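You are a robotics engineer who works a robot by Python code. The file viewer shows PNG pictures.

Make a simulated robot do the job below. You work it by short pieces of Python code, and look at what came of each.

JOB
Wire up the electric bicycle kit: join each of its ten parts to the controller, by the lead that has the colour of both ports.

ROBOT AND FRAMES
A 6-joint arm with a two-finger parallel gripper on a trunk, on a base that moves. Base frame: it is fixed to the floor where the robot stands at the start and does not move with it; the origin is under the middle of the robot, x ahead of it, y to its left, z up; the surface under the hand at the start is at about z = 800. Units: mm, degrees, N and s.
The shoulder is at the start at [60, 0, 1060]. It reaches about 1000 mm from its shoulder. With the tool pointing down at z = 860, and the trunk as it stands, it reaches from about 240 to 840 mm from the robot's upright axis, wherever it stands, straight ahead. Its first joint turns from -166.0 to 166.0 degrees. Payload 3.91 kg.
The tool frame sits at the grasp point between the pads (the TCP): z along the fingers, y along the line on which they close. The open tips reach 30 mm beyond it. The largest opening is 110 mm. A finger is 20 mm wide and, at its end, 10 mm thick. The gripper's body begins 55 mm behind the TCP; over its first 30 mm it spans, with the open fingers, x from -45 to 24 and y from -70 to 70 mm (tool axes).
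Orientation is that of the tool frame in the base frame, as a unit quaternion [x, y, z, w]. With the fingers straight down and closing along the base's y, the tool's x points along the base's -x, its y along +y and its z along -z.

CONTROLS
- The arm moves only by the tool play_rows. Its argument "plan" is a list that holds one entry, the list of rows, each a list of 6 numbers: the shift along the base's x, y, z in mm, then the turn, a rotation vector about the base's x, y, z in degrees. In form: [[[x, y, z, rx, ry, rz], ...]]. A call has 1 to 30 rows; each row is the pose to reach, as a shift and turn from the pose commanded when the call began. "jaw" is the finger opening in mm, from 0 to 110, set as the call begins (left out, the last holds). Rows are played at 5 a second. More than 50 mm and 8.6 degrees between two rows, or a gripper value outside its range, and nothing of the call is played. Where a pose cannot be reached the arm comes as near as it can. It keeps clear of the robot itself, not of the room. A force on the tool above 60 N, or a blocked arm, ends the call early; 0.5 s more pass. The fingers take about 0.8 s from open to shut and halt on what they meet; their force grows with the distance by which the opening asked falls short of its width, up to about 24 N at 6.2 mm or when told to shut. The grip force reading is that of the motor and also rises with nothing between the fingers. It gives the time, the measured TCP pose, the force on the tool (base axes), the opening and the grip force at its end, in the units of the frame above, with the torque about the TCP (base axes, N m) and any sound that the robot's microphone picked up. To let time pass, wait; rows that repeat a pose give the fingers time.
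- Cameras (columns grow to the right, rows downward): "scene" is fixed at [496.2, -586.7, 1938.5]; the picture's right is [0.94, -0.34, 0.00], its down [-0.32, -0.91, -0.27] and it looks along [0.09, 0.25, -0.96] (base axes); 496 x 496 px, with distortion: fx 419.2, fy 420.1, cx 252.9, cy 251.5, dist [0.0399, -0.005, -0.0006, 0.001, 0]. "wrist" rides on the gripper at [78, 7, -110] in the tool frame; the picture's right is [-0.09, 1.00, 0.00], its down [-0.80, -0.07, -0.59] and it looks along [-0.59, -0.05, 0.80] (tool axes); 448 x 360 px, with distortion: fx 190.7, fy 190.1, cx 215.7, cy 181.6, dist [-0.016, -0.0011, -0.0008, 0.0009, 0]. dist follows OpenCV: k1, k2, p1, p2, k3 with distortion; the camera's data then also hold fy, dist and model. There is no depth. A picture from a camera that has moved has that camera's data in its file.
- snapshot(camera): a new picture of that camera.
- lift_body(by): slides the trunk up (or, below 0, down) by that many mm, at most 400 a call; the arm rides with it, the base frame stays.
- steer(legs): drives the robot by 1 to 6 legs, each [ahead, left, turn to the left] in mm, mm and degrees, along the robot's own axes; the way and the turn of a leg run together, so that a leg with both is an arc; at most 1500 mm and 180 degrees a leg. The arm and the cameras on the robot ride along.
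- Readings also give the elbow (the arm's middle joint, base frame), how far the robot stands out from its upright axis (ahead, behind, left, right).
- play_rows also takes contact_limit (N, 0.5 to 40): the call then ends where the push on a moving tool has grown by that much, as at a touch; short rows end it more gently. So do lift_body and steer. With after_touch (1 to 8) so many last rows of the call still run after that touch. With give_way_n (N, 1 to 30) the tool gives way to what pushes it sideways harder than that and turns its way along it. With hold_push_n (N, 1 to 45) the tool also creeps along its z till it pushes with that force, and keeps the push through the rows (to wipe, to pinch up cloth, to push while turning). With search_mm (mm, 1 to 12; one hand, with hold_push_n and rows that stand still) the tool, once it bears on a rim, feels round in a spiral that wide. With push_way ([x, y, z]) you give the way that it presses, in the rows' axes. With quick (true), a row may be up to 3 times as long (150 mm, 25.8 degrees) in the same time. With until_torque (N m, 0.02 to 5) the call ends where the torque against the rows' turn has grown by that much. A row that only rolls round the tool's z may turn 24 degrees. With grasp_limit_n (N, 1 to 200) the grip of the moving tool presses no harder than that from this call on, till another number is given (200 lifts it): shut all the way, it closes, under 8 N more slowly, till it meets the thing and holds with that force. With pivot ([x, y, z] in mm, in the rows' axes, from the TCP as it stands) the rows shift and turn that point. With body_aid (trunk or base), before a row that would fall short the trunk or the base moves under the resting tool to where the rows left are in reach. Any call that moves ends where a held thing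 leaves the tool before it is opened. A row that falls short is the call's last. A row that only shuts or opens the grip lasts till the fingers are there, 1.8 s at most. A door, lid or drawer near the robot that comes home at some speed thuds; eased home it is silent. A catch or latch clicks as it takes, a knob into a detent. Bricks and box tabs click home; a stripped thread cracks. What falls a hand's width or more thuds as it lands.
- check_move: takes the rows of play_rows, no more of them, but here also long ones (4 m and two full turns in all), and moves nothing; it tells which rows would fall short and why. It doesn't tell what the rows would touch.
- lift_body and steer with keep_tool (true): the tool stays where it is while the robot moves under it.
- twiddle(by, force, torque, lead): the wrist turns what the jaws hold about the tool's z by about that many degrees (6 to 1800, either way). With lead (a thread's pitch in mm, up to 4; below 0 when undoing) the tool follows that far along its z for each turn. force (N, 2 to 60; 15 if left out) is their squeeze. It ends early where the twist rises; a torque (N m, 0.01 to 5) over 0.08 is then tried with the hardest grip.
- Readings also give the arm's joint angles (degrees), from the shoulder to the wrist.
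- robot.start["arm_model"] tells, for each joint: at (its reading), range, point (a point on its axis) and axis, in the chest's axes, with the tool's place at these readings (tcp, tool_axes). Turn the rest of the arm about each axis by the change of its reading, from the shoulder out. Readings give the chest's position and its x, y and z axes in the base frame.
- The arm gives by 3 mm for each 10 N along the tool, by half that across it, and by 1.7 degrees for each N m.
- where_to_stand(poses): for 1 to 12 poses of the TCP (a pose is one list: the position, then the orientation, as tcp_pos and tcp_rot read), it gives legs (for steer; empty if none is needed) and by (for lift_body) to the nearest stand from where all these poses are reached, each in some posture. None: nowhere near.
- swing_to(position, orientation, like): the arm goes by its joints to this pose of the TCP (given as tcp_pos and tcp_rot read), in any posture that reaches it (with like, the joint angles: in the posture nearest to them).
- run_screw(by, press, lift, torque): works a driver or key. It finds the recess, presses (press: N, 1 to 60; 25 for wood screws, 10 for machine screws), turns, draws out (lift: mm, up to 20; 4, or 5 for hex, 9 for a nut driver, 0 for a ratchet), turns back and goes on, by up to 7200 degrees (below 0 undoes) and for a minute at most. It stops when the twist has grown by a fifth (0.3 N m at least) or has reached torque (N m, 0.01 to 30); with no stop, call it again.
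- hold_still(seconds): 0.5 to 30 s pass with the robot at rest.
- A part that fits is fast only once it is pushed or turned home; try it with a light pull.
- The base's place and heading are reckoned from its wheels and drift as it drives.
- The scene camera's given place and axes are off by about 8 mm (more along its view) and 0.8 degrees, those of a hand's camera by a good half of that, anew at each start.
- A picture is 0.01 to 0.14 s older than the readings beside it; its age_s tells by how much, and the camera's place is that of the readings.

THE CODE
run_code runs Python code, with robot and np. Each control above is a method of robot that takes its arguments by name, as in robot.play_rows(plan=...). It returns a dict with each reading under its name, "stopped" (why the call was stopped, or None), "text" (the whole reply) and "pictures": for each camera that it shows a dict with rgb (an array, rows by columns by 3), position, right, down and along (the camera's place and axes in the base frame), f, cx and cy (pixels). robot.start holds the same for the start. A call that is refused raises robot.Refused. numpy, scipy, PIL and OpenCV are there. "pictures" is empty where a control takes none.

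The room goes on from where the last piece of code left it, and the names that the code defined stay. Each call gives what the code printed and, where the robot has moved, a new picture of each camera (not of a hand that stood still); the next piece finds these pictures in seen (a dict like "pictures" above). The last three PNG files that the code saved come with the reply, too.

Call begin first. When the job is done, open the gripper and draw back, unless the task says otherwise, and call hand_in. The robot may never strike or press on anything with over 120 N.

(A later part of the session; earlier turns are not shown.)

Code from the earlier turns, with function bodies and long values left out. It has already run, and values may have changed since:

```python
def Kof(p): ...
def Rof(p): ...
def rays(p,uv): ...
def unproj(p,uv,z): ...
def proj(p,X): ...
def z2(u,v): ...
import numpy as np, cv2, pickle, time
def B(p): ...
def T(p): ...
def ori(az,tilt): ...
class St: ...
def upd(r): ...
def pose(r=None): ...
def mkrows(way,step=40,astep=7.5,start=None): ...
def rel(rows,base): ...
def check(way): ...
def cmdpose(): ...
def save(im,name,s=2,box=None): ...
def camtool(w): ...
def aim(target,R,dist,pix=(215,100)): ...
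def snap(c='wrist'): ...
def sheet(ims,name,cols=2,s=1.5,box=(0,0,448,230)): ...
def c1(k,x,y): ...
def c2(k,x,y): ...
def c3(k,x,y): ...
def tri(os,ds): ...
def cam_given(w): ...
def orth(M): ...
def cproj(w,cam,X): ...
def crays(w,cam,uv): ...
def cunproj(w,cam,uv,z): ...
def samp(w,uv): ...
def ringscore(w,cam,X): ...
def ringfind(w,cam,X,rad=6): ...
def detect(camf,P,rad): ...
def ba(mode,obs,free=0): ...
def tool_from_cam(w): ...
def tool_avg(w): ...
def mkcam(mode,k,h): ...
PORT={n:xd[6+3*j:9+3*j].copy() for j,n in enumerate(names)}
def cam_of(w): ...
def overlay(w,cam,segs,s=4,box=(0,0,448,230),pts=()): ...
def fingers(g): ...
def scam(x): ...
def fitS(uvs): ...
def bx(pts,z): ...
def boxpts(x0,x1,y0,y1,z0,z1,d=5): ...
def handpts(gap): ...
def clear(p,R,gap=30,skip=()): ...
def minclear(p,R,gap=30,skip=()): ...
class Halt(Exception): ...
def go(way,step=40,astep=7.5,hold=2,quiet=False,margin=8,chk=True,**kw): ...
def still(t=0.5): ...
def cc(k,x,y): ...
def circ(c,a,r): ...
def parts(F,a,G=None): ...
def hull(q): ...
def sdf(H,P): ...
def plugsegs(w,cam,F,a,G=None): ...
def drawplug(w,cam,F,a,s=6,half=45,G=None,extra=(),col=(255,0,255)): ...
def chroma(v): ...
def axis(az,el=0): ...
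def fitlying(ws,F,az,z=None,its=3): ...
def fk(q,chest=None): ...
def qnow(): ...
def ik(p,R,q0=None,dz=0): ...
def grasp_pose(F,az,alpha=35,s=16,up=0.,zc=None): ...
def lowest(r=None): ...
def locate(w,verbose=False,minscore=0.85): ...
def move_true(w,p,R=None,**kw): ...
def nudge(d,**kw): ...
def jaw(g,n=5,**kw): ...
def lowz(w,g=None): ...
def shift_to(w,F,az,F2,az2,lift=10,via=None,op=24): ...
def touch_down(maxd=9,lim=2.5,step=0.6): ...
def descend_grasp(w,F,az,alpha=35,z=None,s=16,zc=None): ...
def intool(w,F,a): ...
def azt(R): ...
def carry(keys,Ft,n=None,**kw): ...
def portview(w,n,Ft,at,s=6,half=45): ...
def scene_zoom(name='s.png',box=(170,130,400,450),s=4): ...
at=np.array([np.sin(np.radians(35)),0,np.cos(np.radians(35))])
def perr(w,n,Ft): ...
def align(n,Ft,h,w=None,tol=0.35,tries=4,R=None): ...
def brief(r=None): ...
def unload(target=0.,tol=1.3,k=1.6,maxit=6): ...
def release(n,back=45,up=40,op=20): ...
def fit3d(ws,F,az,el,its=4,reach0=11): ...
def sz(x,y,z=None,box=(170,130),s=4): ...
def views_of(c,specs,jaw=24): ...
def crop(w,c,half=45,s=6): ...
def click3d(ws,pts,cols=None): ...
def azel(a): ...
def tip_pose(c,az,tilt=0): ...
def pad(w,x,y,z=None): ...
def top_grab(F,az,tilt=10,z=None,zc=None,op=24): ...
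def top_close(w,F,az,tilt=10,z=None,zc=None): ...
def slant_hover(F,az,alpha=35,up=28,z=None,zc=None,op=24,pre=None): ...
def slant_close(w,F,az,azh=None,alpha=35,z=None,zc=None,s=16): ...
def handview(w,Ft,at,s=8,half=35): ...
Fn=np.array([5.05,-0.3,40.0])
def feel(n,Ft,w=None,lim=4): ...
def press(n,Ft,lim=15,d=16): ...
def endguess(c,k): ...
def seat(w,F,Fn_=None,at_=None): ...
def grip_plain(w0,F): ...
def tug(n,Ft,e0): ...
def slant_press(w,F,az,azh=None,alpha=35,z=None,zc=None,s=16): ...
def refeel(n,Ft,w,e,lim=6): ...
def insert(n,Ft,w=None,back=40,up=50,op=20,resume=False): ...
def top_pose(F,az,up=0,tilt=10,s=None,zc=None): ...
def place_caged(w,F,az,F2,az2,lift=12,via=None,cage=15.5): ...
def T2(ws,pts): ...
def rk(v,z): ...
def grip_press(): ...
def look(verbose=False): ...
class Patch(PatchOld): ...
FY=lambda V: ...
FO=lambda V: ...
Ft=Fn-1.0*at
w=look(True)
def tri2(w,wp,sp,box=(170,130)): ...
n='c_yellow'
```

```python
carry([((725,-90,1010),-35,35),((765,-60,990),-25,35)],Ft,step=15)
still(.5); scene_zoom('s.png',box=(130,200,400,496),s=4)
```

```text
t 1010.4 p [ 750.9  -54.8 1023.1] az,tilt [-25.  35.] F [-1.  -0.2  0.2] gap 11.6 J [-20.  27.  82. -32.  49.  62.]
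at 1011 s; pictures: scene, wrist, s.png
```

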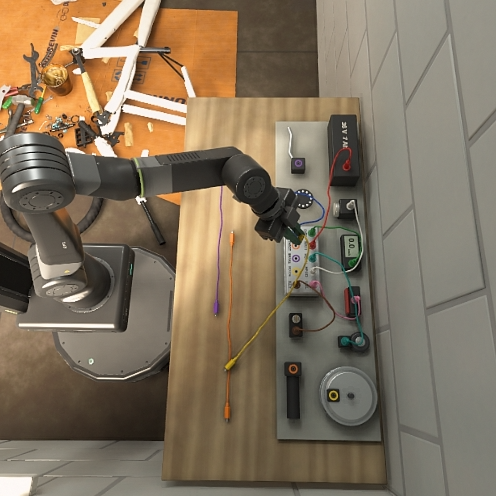

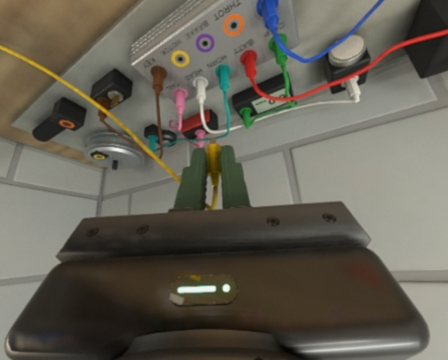

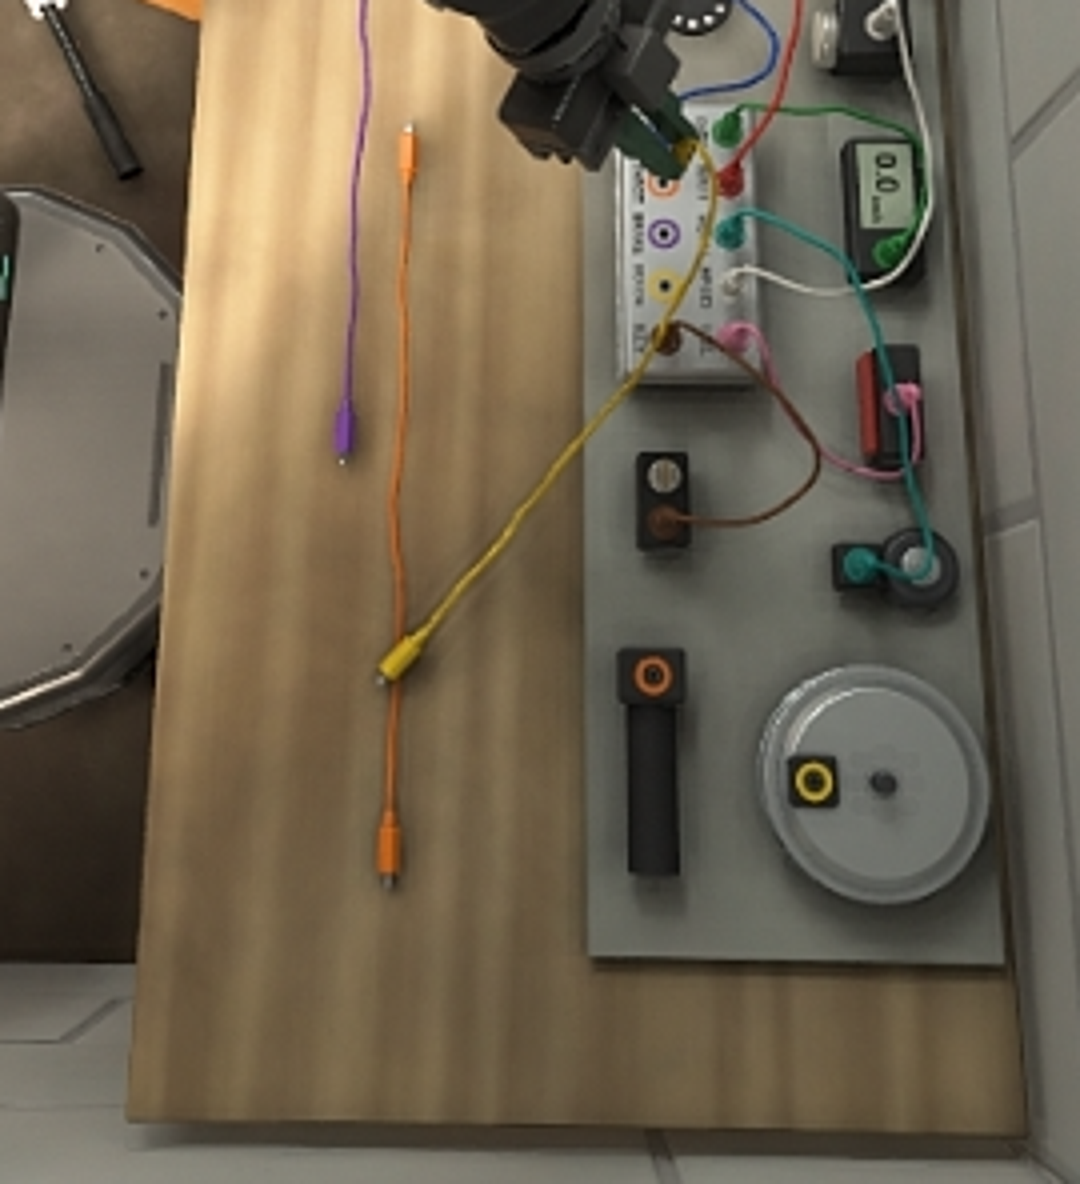

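```python
carry([((800,-50,1070),-22,35),((815,-60,1120),-22,35)],Ft,step=15)
still(.5); scene_zoom('s.png',box=(130,200,400,496),s=4)
```

```text
t 1013.5 p [ 795.4  -51.7 1155.4] az,tilt [-22.  35.] F [-0.8  0.4 -1.1] gap 11.6 J [-19.  29.  57. -24.  68.  45.]
at 1014 s; pictures: scene, wrist, s.png
```

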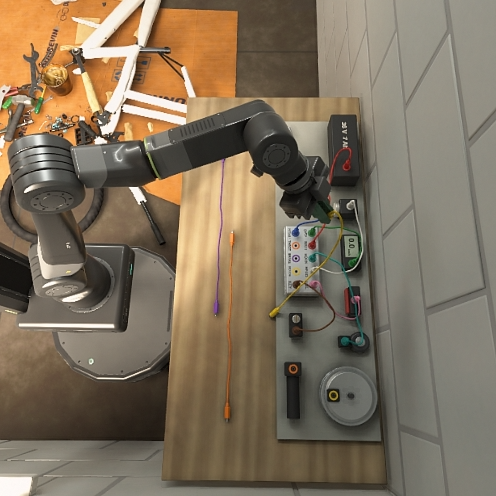

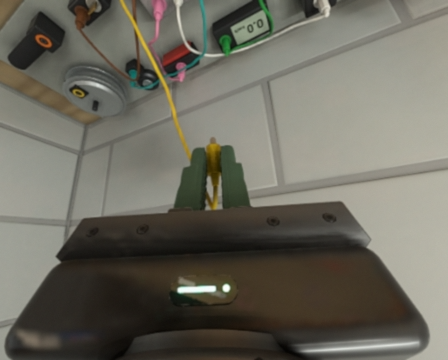

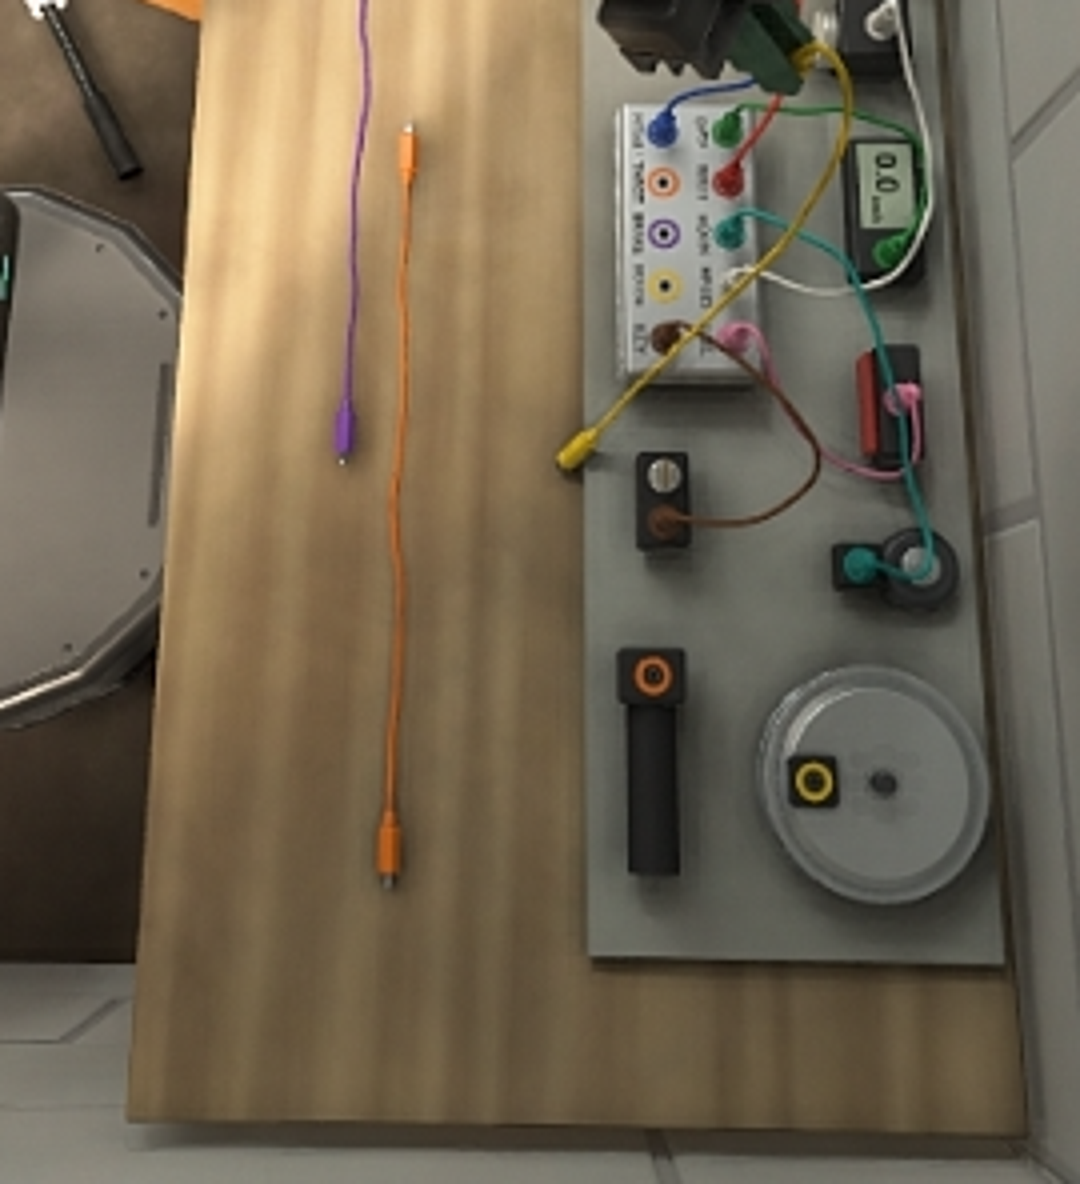

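```python
carry([((720,-90,1120),-45,35),((665,-140,1090),-65,35),((660,-150,1010),-65,35)],Ft,step=15)
still(.5); scene_zoom('s.png',box=(130,200,400,496),s=4)
```

```text
t 1018.5 p [ 655.2 -133.1 1045.5] az,tilt [-65.  35.] F [-0.5 -0.5 -0.3] gap 11.6 J [-19.  21.  88. -37.  71.  96.]
at 1019 s; pictures: scene, wrist, s.png
```

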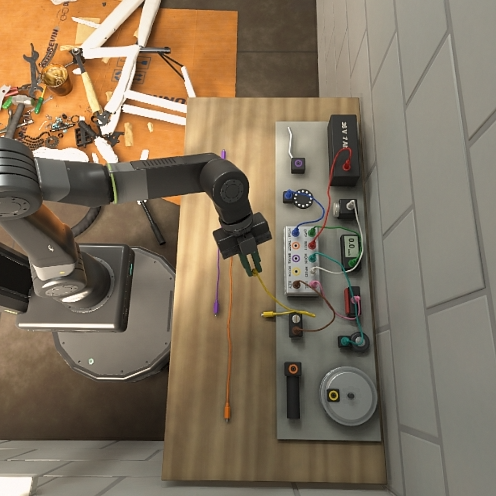

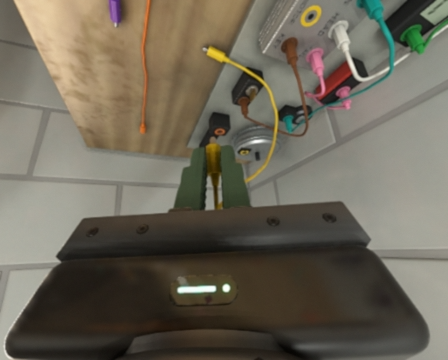

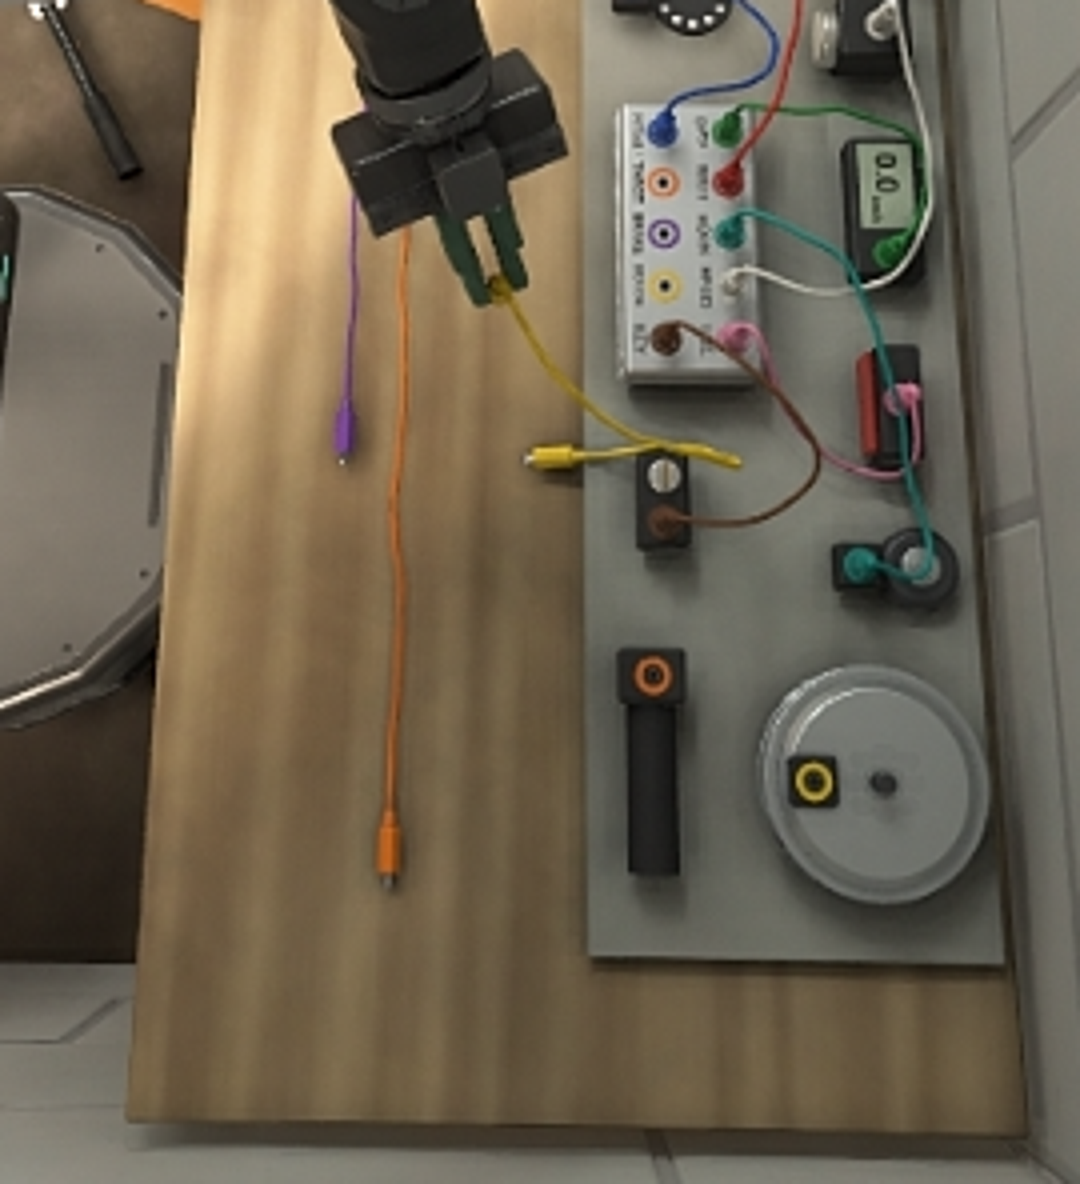

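```python
for F_,a_,t_ in [((640,-180,1220),-75,25),((650,-420,1220),-85,25),((650,-420,1220),-90,25)]:
    R=ori(a_,t_); print(ik(np.array(F_)-R@Ft,R))
carry([((650,-150,1100),-65,35),((635,-180,1220),-70,25)],Ft,step=15)
still(.5); a=scene_zoom('a.png',box=(130,200,400,496),s=3)
carry([((645,-420,1220),-85,25)],Ft,step=15)
still(1.5); scene_zoom('s.png',box=(130,200,400,496),s=4); w=look(True)
```

```text
(array([-12.45,  19.61,  50.9 , -26.11, 106.45,  79.1 ]), np.float64(7.380596657406243e-13))
(array([ 16.07,  29.94,  36.16, -23.85, 103.13,  61.06]), np.float64(2.5617966231948776e-13))
(array([ 15.82,  31.34,  34.21, -24.94, 105.61,  65.33]), np.float64(1.263045823093431e-13))
t 1022.7 p [ 630.3 -169.1 1256.8] az,tilt [-70.  25.] F [ 0.6 -0.6 -0.8] gap 11.6 J [-13.  17.  54. -26. 104.  75.]  
t 1028.5 p [ 639.7 -407.1 1256.5] az,tilt [-85.  25.] F [-0.2 -0.2 -0.5] gap 11.6 J [ 16.  28.  39. -24. 102.  61.]  
rings []
at 1031 s; pictures: scene, wrist, a.png, s.png
```

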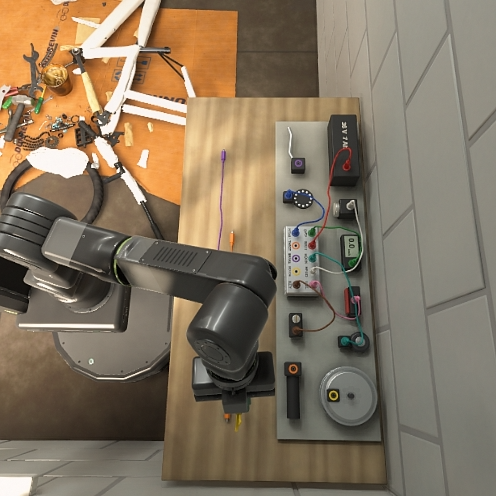

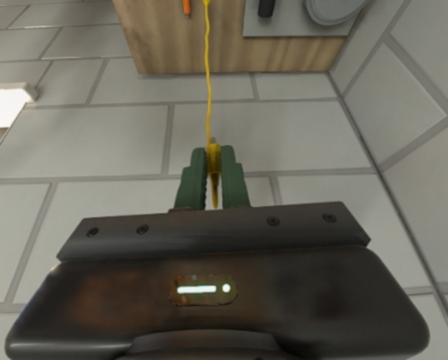

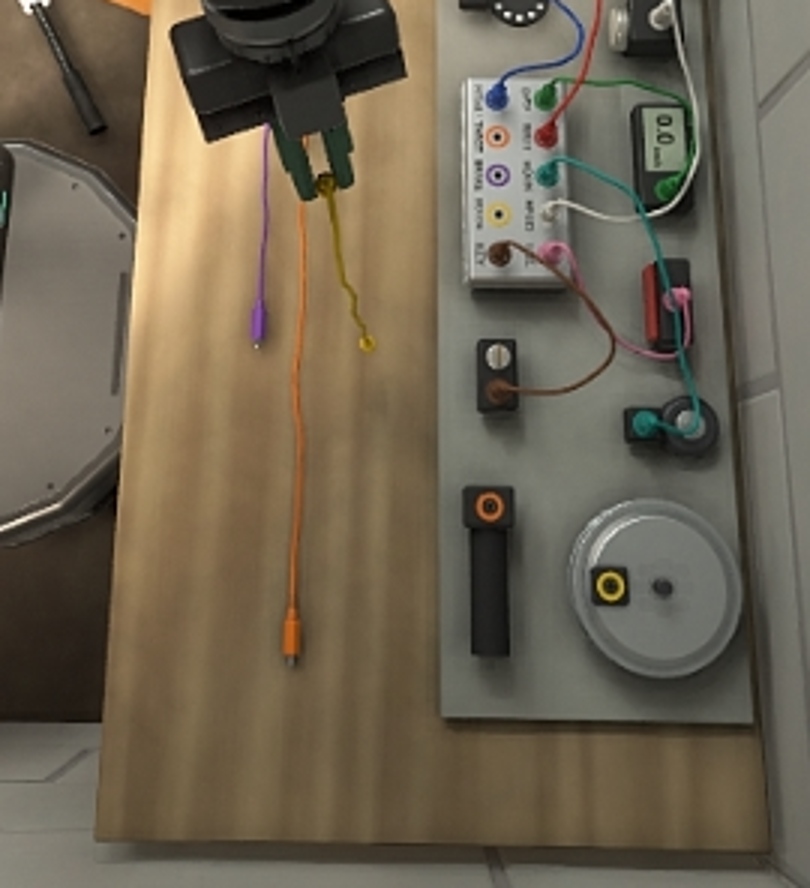

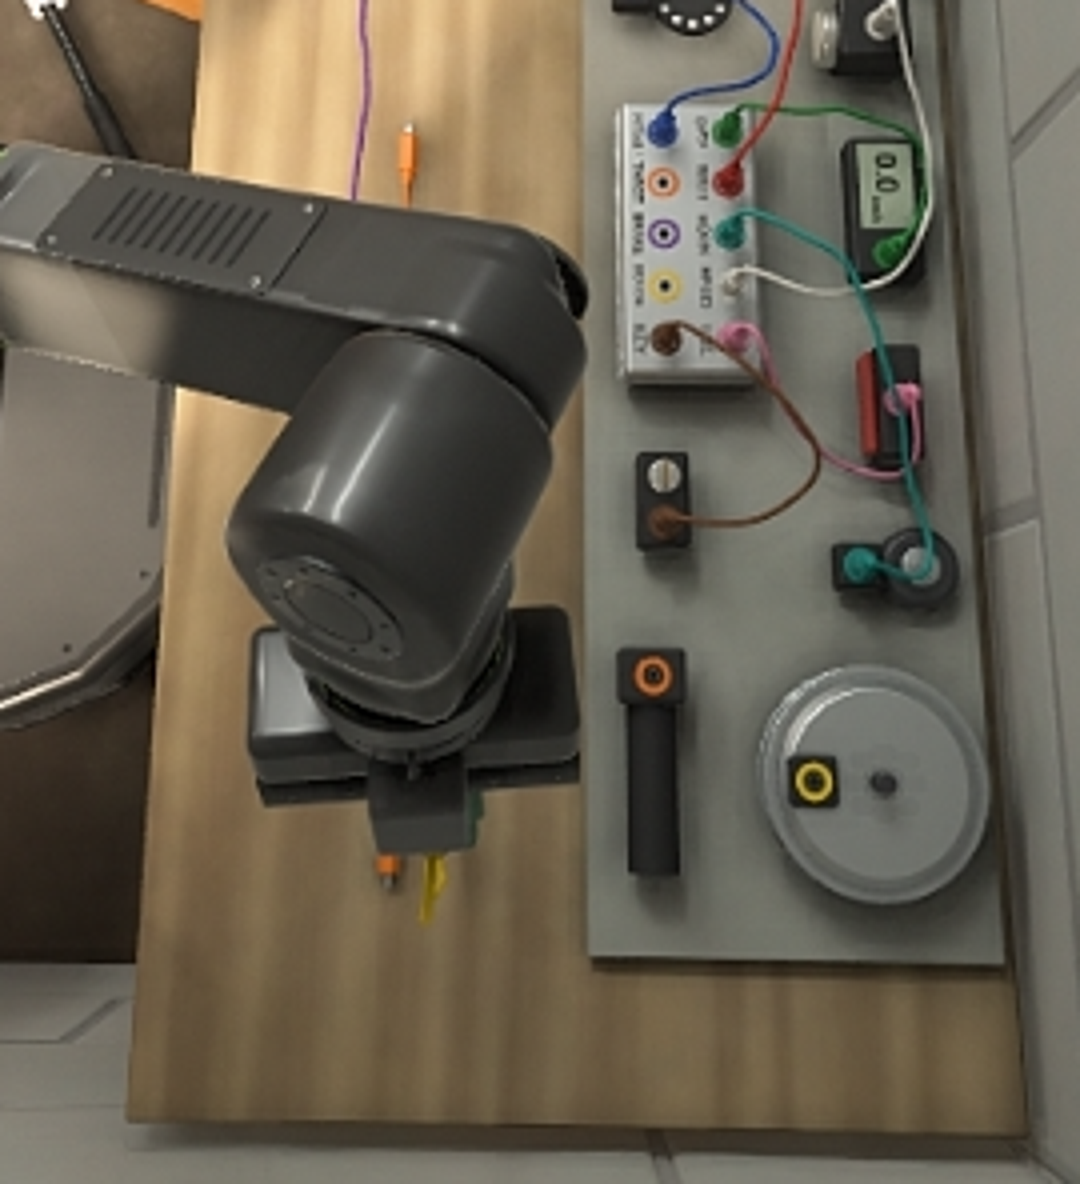

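```python
carry([((670,-420,1215),-90,25)],Ft,step=10); still(1)
carry([((670,-400,1188),-90,25),((670,-290,1130),-90,28),((672,-200,1050),-85,32),((690,-140,985),-70,35)],Ft,step=15)
still(.5); scene_zoom('s.png',box=(130,200,400,496),s=4)
```

```text
t 1034.8 p [ 673.7 -406.2 1254.1] az,tilt [-90.  25.] F [-0.1 -0.5 -0.4] gap 11.6 J [ 15.  34.  30. -25. 107.  66.]  
t 1043.6 p [ 684.4 -122.5 1018.7] az,tilt [-70.  35.] F [-0.2 -0.4 -0.6] gap 11.6 J [-19.  27.  84. -37.  72. 102.]
at 1044 s; pictures: scene, wrist, s.png
```

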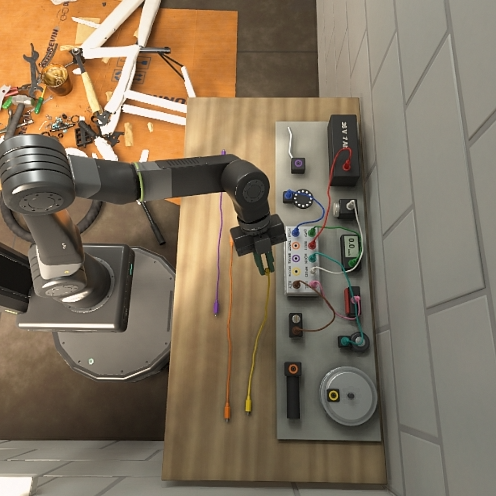

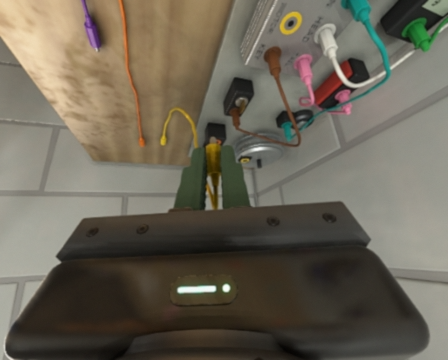

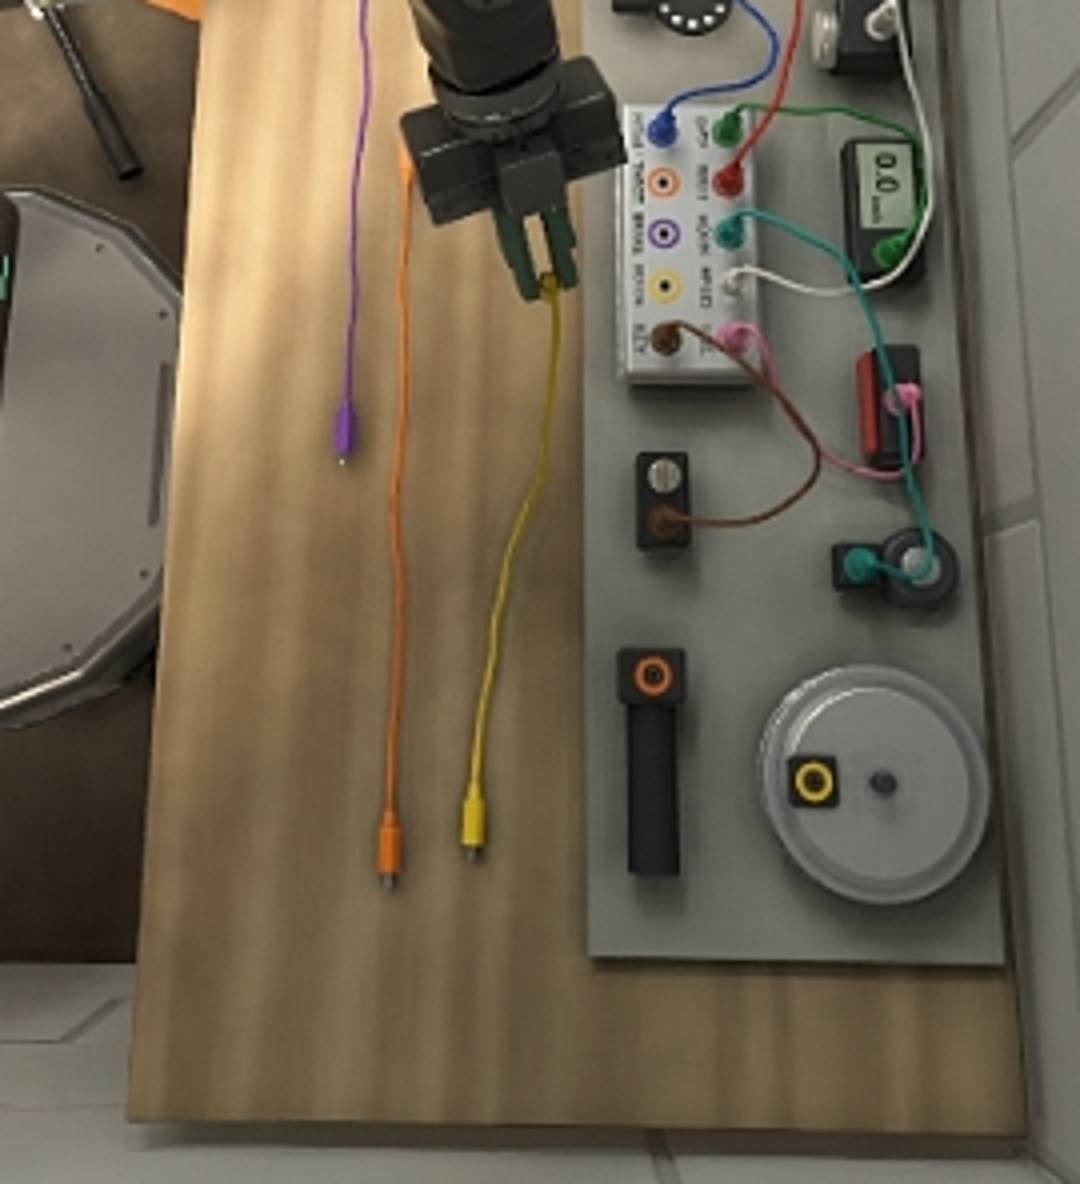

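```python
n='c_yellow'
carry([((705,-112,925),-35,35),((760,-103,890),-22,35),(PORT[n]+[0,0,22],-22,35)],Ft,step=15,margin=4)
w=look(True); save(portview(w,n,Ft,at),'a.png',1); scene_zoom('s.png',box=(130,200,400,496),s=3)
```

```text
t 1047.1 p [750.4 -96.6 909. ] az,tilt [-22.  35.] F [-0.1  0.8 -0.3] gap 11.6 J [-14.  34.  95. -45.  29.  71.]  
rings ['c_orange', 'c_purple', 'c_yellow'] (array([ 0.97, -0.1 ,  0.62, -0.06, -0.07,  0.05]), np.float64(0.1))
at 1047 s; pictures: scene, wrist, a.png, s.png
```

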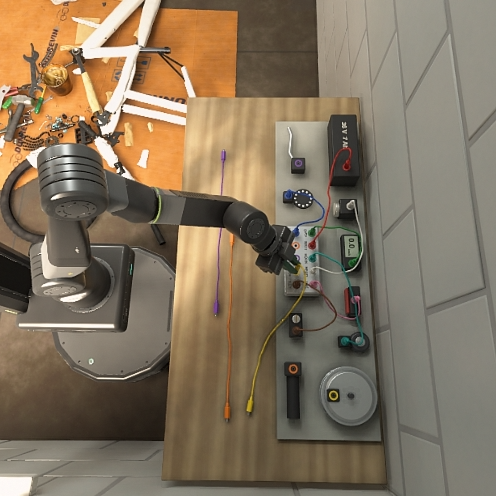

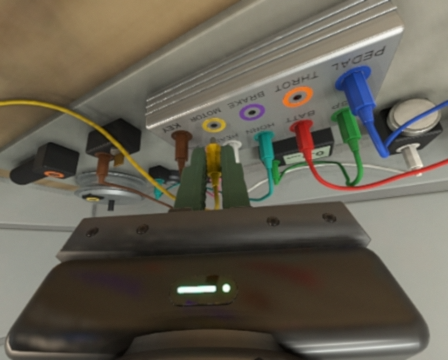

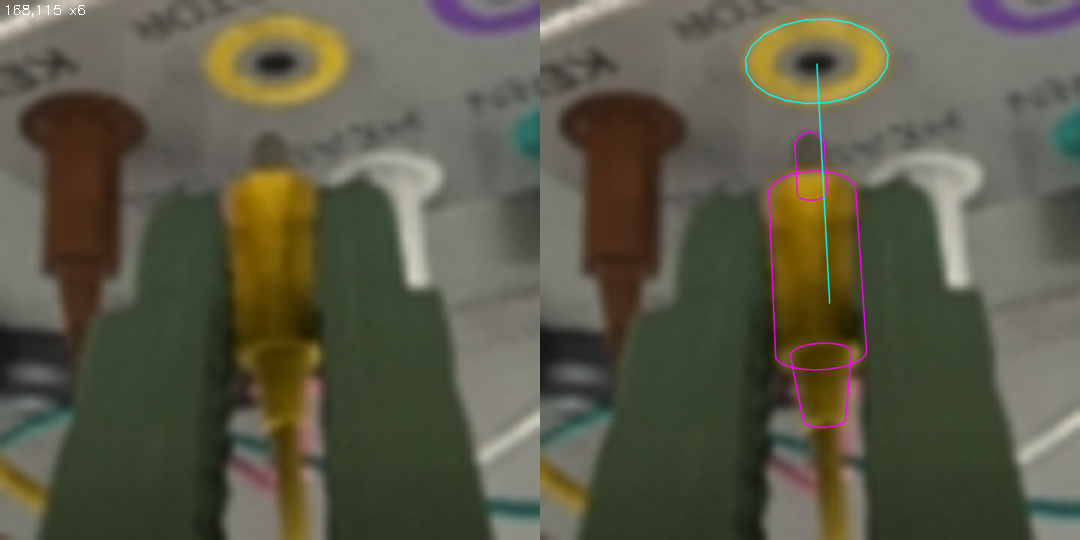

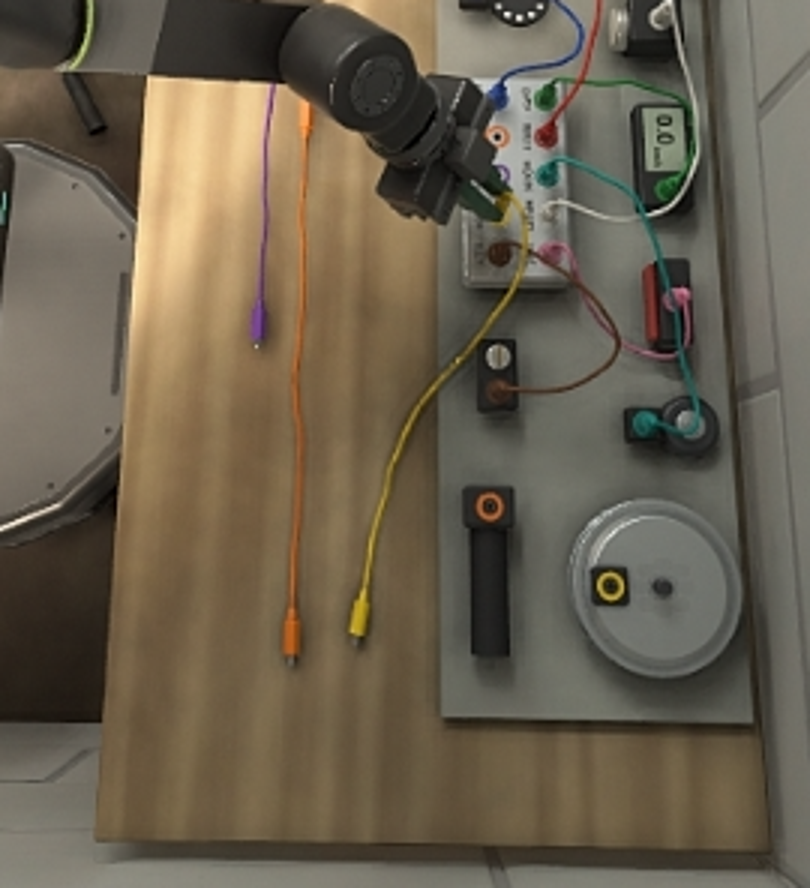

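```python
ok=insert(n,Ft,w,back=40,up=50,op=20); print(ok)
scene_zoom('s.png',box=(130,200,400,496),s=4)
```

```text
aligned [ 0.92 -0.46 11.83] 2 rings
t 1052.8 p [753.  -96.6 896.4] az,tilt [-22.  35.] F [-1.  -0.6  0.1] gap 11.6 J [-14.  35.  96. -47.  28.  74.] STOP 
felt [-0.07 -0.    9.55] 2
t 1056.8 p [752.9 -94.3 892.6] az,tilt [-22.  35.] F [ 0.9 -1.1  0.5] gap 11.6 J [-14.  36.  96. -50.  27.  76.] STOP 
refelt [ 0.05 -0.03  5.65] 2
t 1060.6 p [752.6 -95.1 887. ] az,tilt [-22.  35.] F [-1.6 -0.6  2.3] gap 11.6 J [-14.  36.  97. -51.  26.  78.] STOP snap
pressed [ 0.21 -0.02 -0.21] 2 snap
pull stop True F [-0.8 -0.8 -2. ] rose by 0.01 
t 1066.7 p [730.8 -85.5 969.8] az,tilt [-22.  35.] F [-0.1 -0.6 -0.1] gap 20.5 J [-17.  27.  93. -36.  37.  64.]  
c_yellow OK
True
at 1067 s; pictures: scene, wrist, a.png, s.png
```

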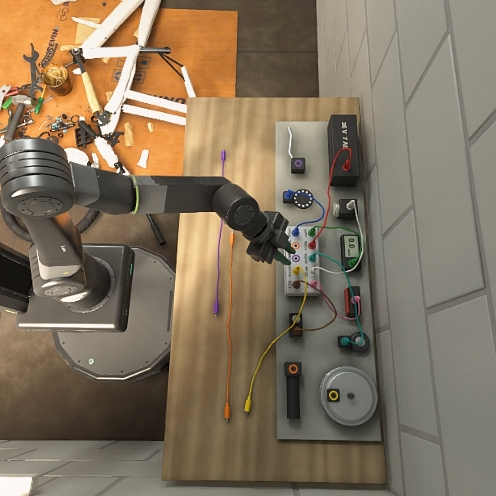

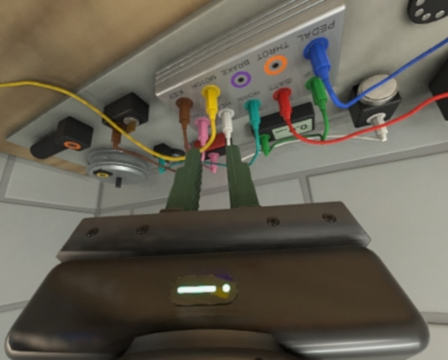

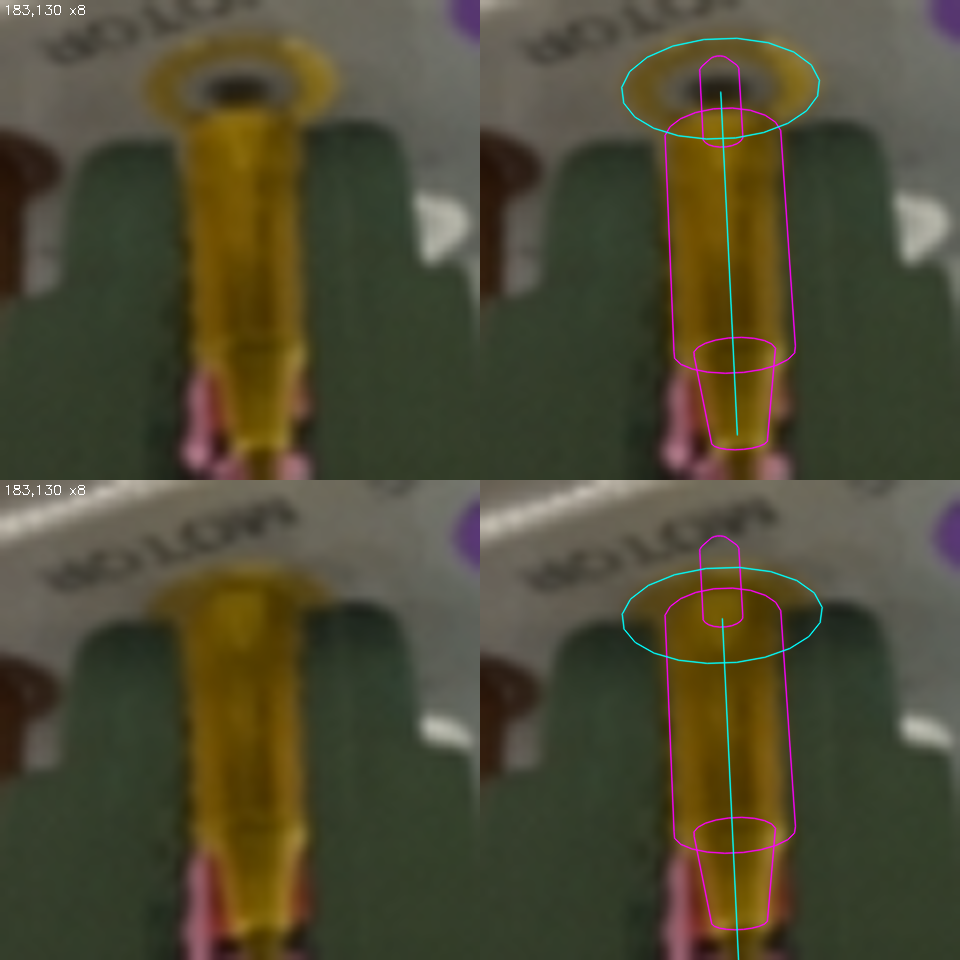

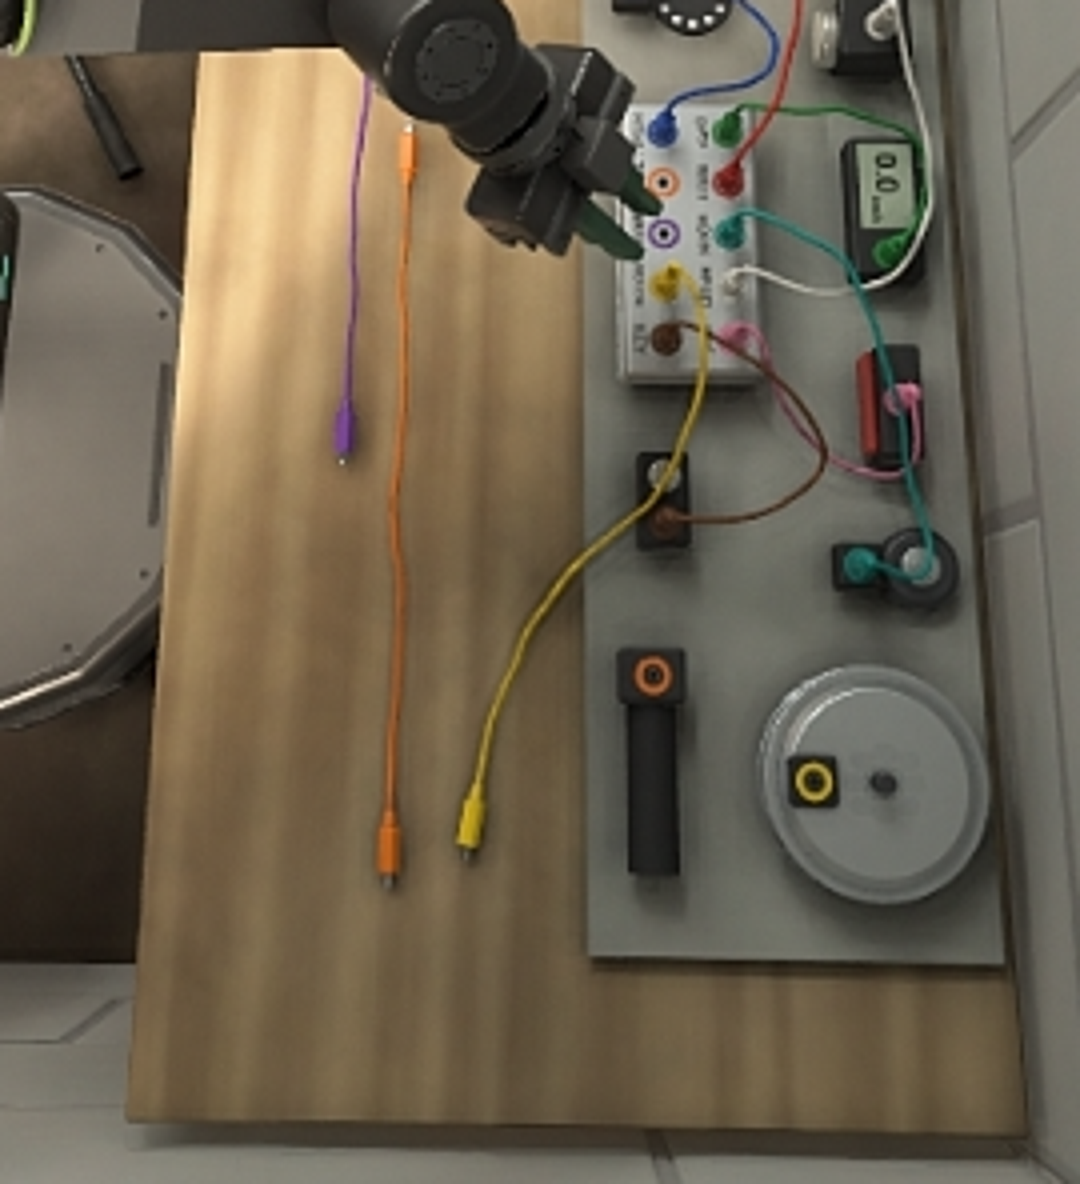

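```python
A,Bk=sz(467,848,box=(130,200)),sz(472,805,box=(130,200)); az=azel(A-Bk)[0]; F=A; print(A,Bk,az)
p,R=grasp_pose(F,az); print(clear(p,R,24),ik(p,R))
for a in (-20,0,15,30):
    R=ori(a,35); p=PORT['p_yellow']-R@Fn
    print(a,clear(p,R,20), ik(p,R)[0].round(0))
w,F,az=slant_hover(F,az,op=22,pre=[(np.array([660,-130,1010.]),ori(0,15)),(np.array([640,-330,1000.]),ori(55,-25))])
```

```text
[ 645.6  -456.67  807.3 ] [ 648.24 -431.41  807.3 ] -95.96294406445976
{'fing': [('table', 0.8), ('board', 42.1), ('thr', 57.9)], 'body': [('thr', 13.5), ('grip', 20.2), ('board', 21.8)]} (array([ 12.88,  50.55,  94.96, -73.46,  57.98, -41.48]), np.float64(6.318758867727407e-13))
-20 {'fing': [('motorport', 5.1), ('motor', 13.1), ('axle', 22.5)], 'body': [('motor', 75.3), ('thr', 77.3), ('grip', 80.3)]} [17. 48. 63. -3. 33.  4.]
0 {'fing': [('motorport', 5.1), ('motor', 13.1), ('axle', 26.6)], 'body': [('thr', 75.6), ('grip', 81.1), ('motor', 83.5)]} [  33.   50.   65. -150.  -39.  128.]
15 {'fing': [('motorport', 5.1), ('motor', 13.1), ('axle', 23.7)], 'body': [('thr', 75.3), ('motor', 76.7), ('grip', 80.3)]} [  35.   53.   60. -144.  -49.  110.]
30 {'fing': [('motorport', 5.1), ('motor', 13.1), ('axle', 19.0)], 'body': [('wall', 67.1), ('motor', 73.4), ('thr', 77.0)]} [  37.   57.   53. -143.  -61.   97.]
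hover [ 644.41 -458.92  807.3 ] -99.8 0.31 0 {'fing': [('table', 0.8), ('board', 41.7), ('thr', 55.8)], 'body': [('thr', 7.9), ('grip', 14.4), ('board', 17.3)]}
t 1072.0 p [ 648.4 -425.7  857.9] az,tilt [ 84. -55.] F [-1.2  0.4  0.3] gap 22.5 J [ 13.  47.  95. -71.  59. -46.]
at 1072 s; pictures: scene, wrist, a.png
```

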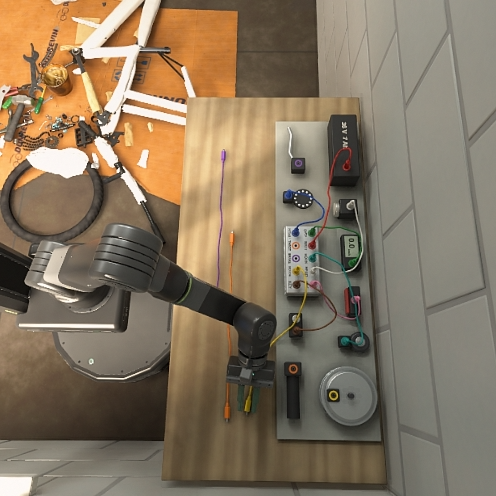

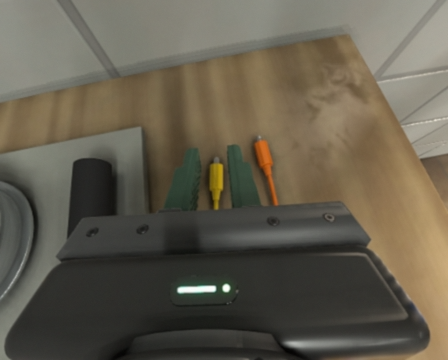

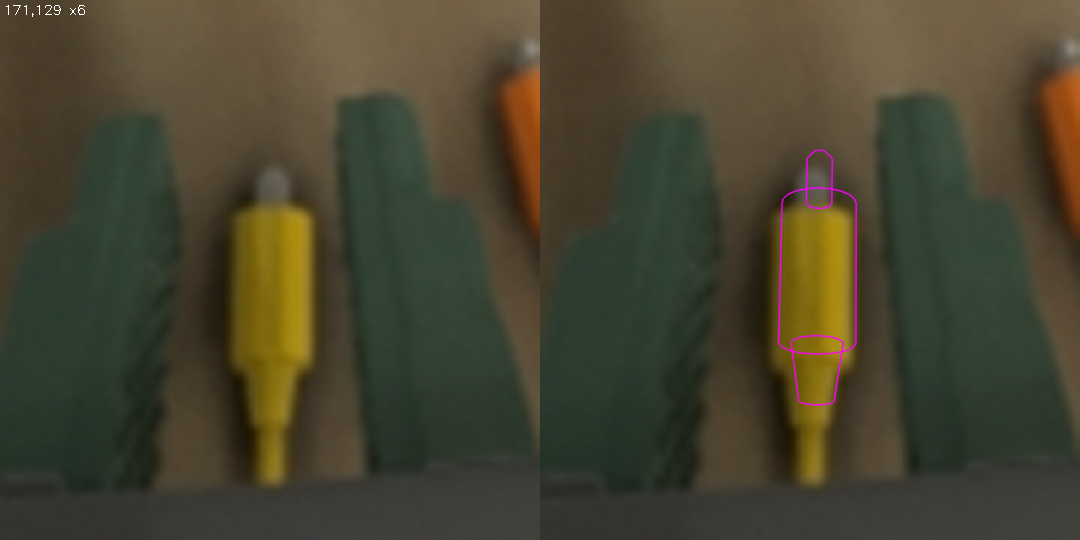

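```python
print(w['rgb'][175,205:228].astype(int).T)
FY=lambda V:((V[:,1]-V[:,2])/np.maximum(V[:,1],70)-0.38)/0.3
FEAT=FY
F2,az2,e=fitlying(w,F+[1,3,0],-98); print(F2,az2,e)
save(drawplug(w,w['cam'],F2,axis(az2)),'a.png',1)
for azh in (-98,-94,-90): print(azh,clear(*grasp_pose(F2,azh),22))
```

```text
[[ 48  41  37  38  60  90 106 109 117 128 136 133 138 154 165 168 165 139  84  60  62  65  67]
 [ 41  35  30  30  49  75  87  88  95 106 114 110 114 127 136 138 137 116  68  49  53  57  61]
 [ 27  22  16  10  14  21  17   9  10  17  21  14  10  14  16  19  32  39  23  25  37  42  46]]
[ 645.73 -455.14  807.3 ] -99.9127845857268 0.16691973903030982
-98 {'fing': [('table', 0.8), ('board', 41.6), ('thr', 55.9)], 'body': [('thr', 9.7), ('grip', 16.7), ('board', 18.7)]}
-94 {'fing': [('table', 0.8), ('board', 44.2), ('thr', 61.1)], 'body': [('thr', 16.9), ('table', 22.6), ('grip', 23.4)]}
-90 {'fing': [('table', 0.8), ('board', 46.6), ('thr', 66.7)], 'body': [('table', 22.6), ('thr', 24.6), ('board', 27.2)]}
at 1072 s; pictures: a.png
```

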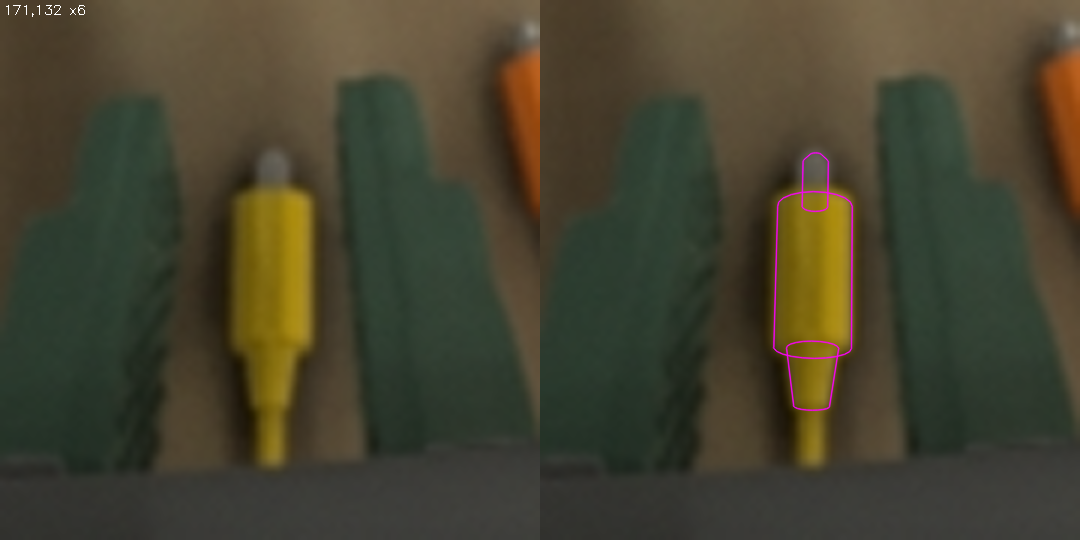

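```python
F,az=F2,az2
w0,F,az=slant_press(w,F,az,azh=-93)
save(np.vstack([drawplug(w0,w0['cam'],F,axis(az)),handview(w0,Fn,at,6,45)]),'a.png',1)
```

```text
{'fing': [('table', 0.8), ('board', 41.6), ('thr', 59.4)], 'body': [('thr', 16.7), ('table', 22.6), ('grip', 22.8)]}
pre [ 646.59 -453.7   807.3 ] -99.4 0.088 corr [-1.1  0.1 -4. ] 0
low 804.15 F [ 645.28 -454.36  807.3 ] -99.7 0 in tool (array([ 2.37,  1.44, 41.96]), array([0.58, 0.12, 0.81])) force [-0.9, 0.9, 0.5]
at 1074 s; pictures: scene, wrist, a.png
```

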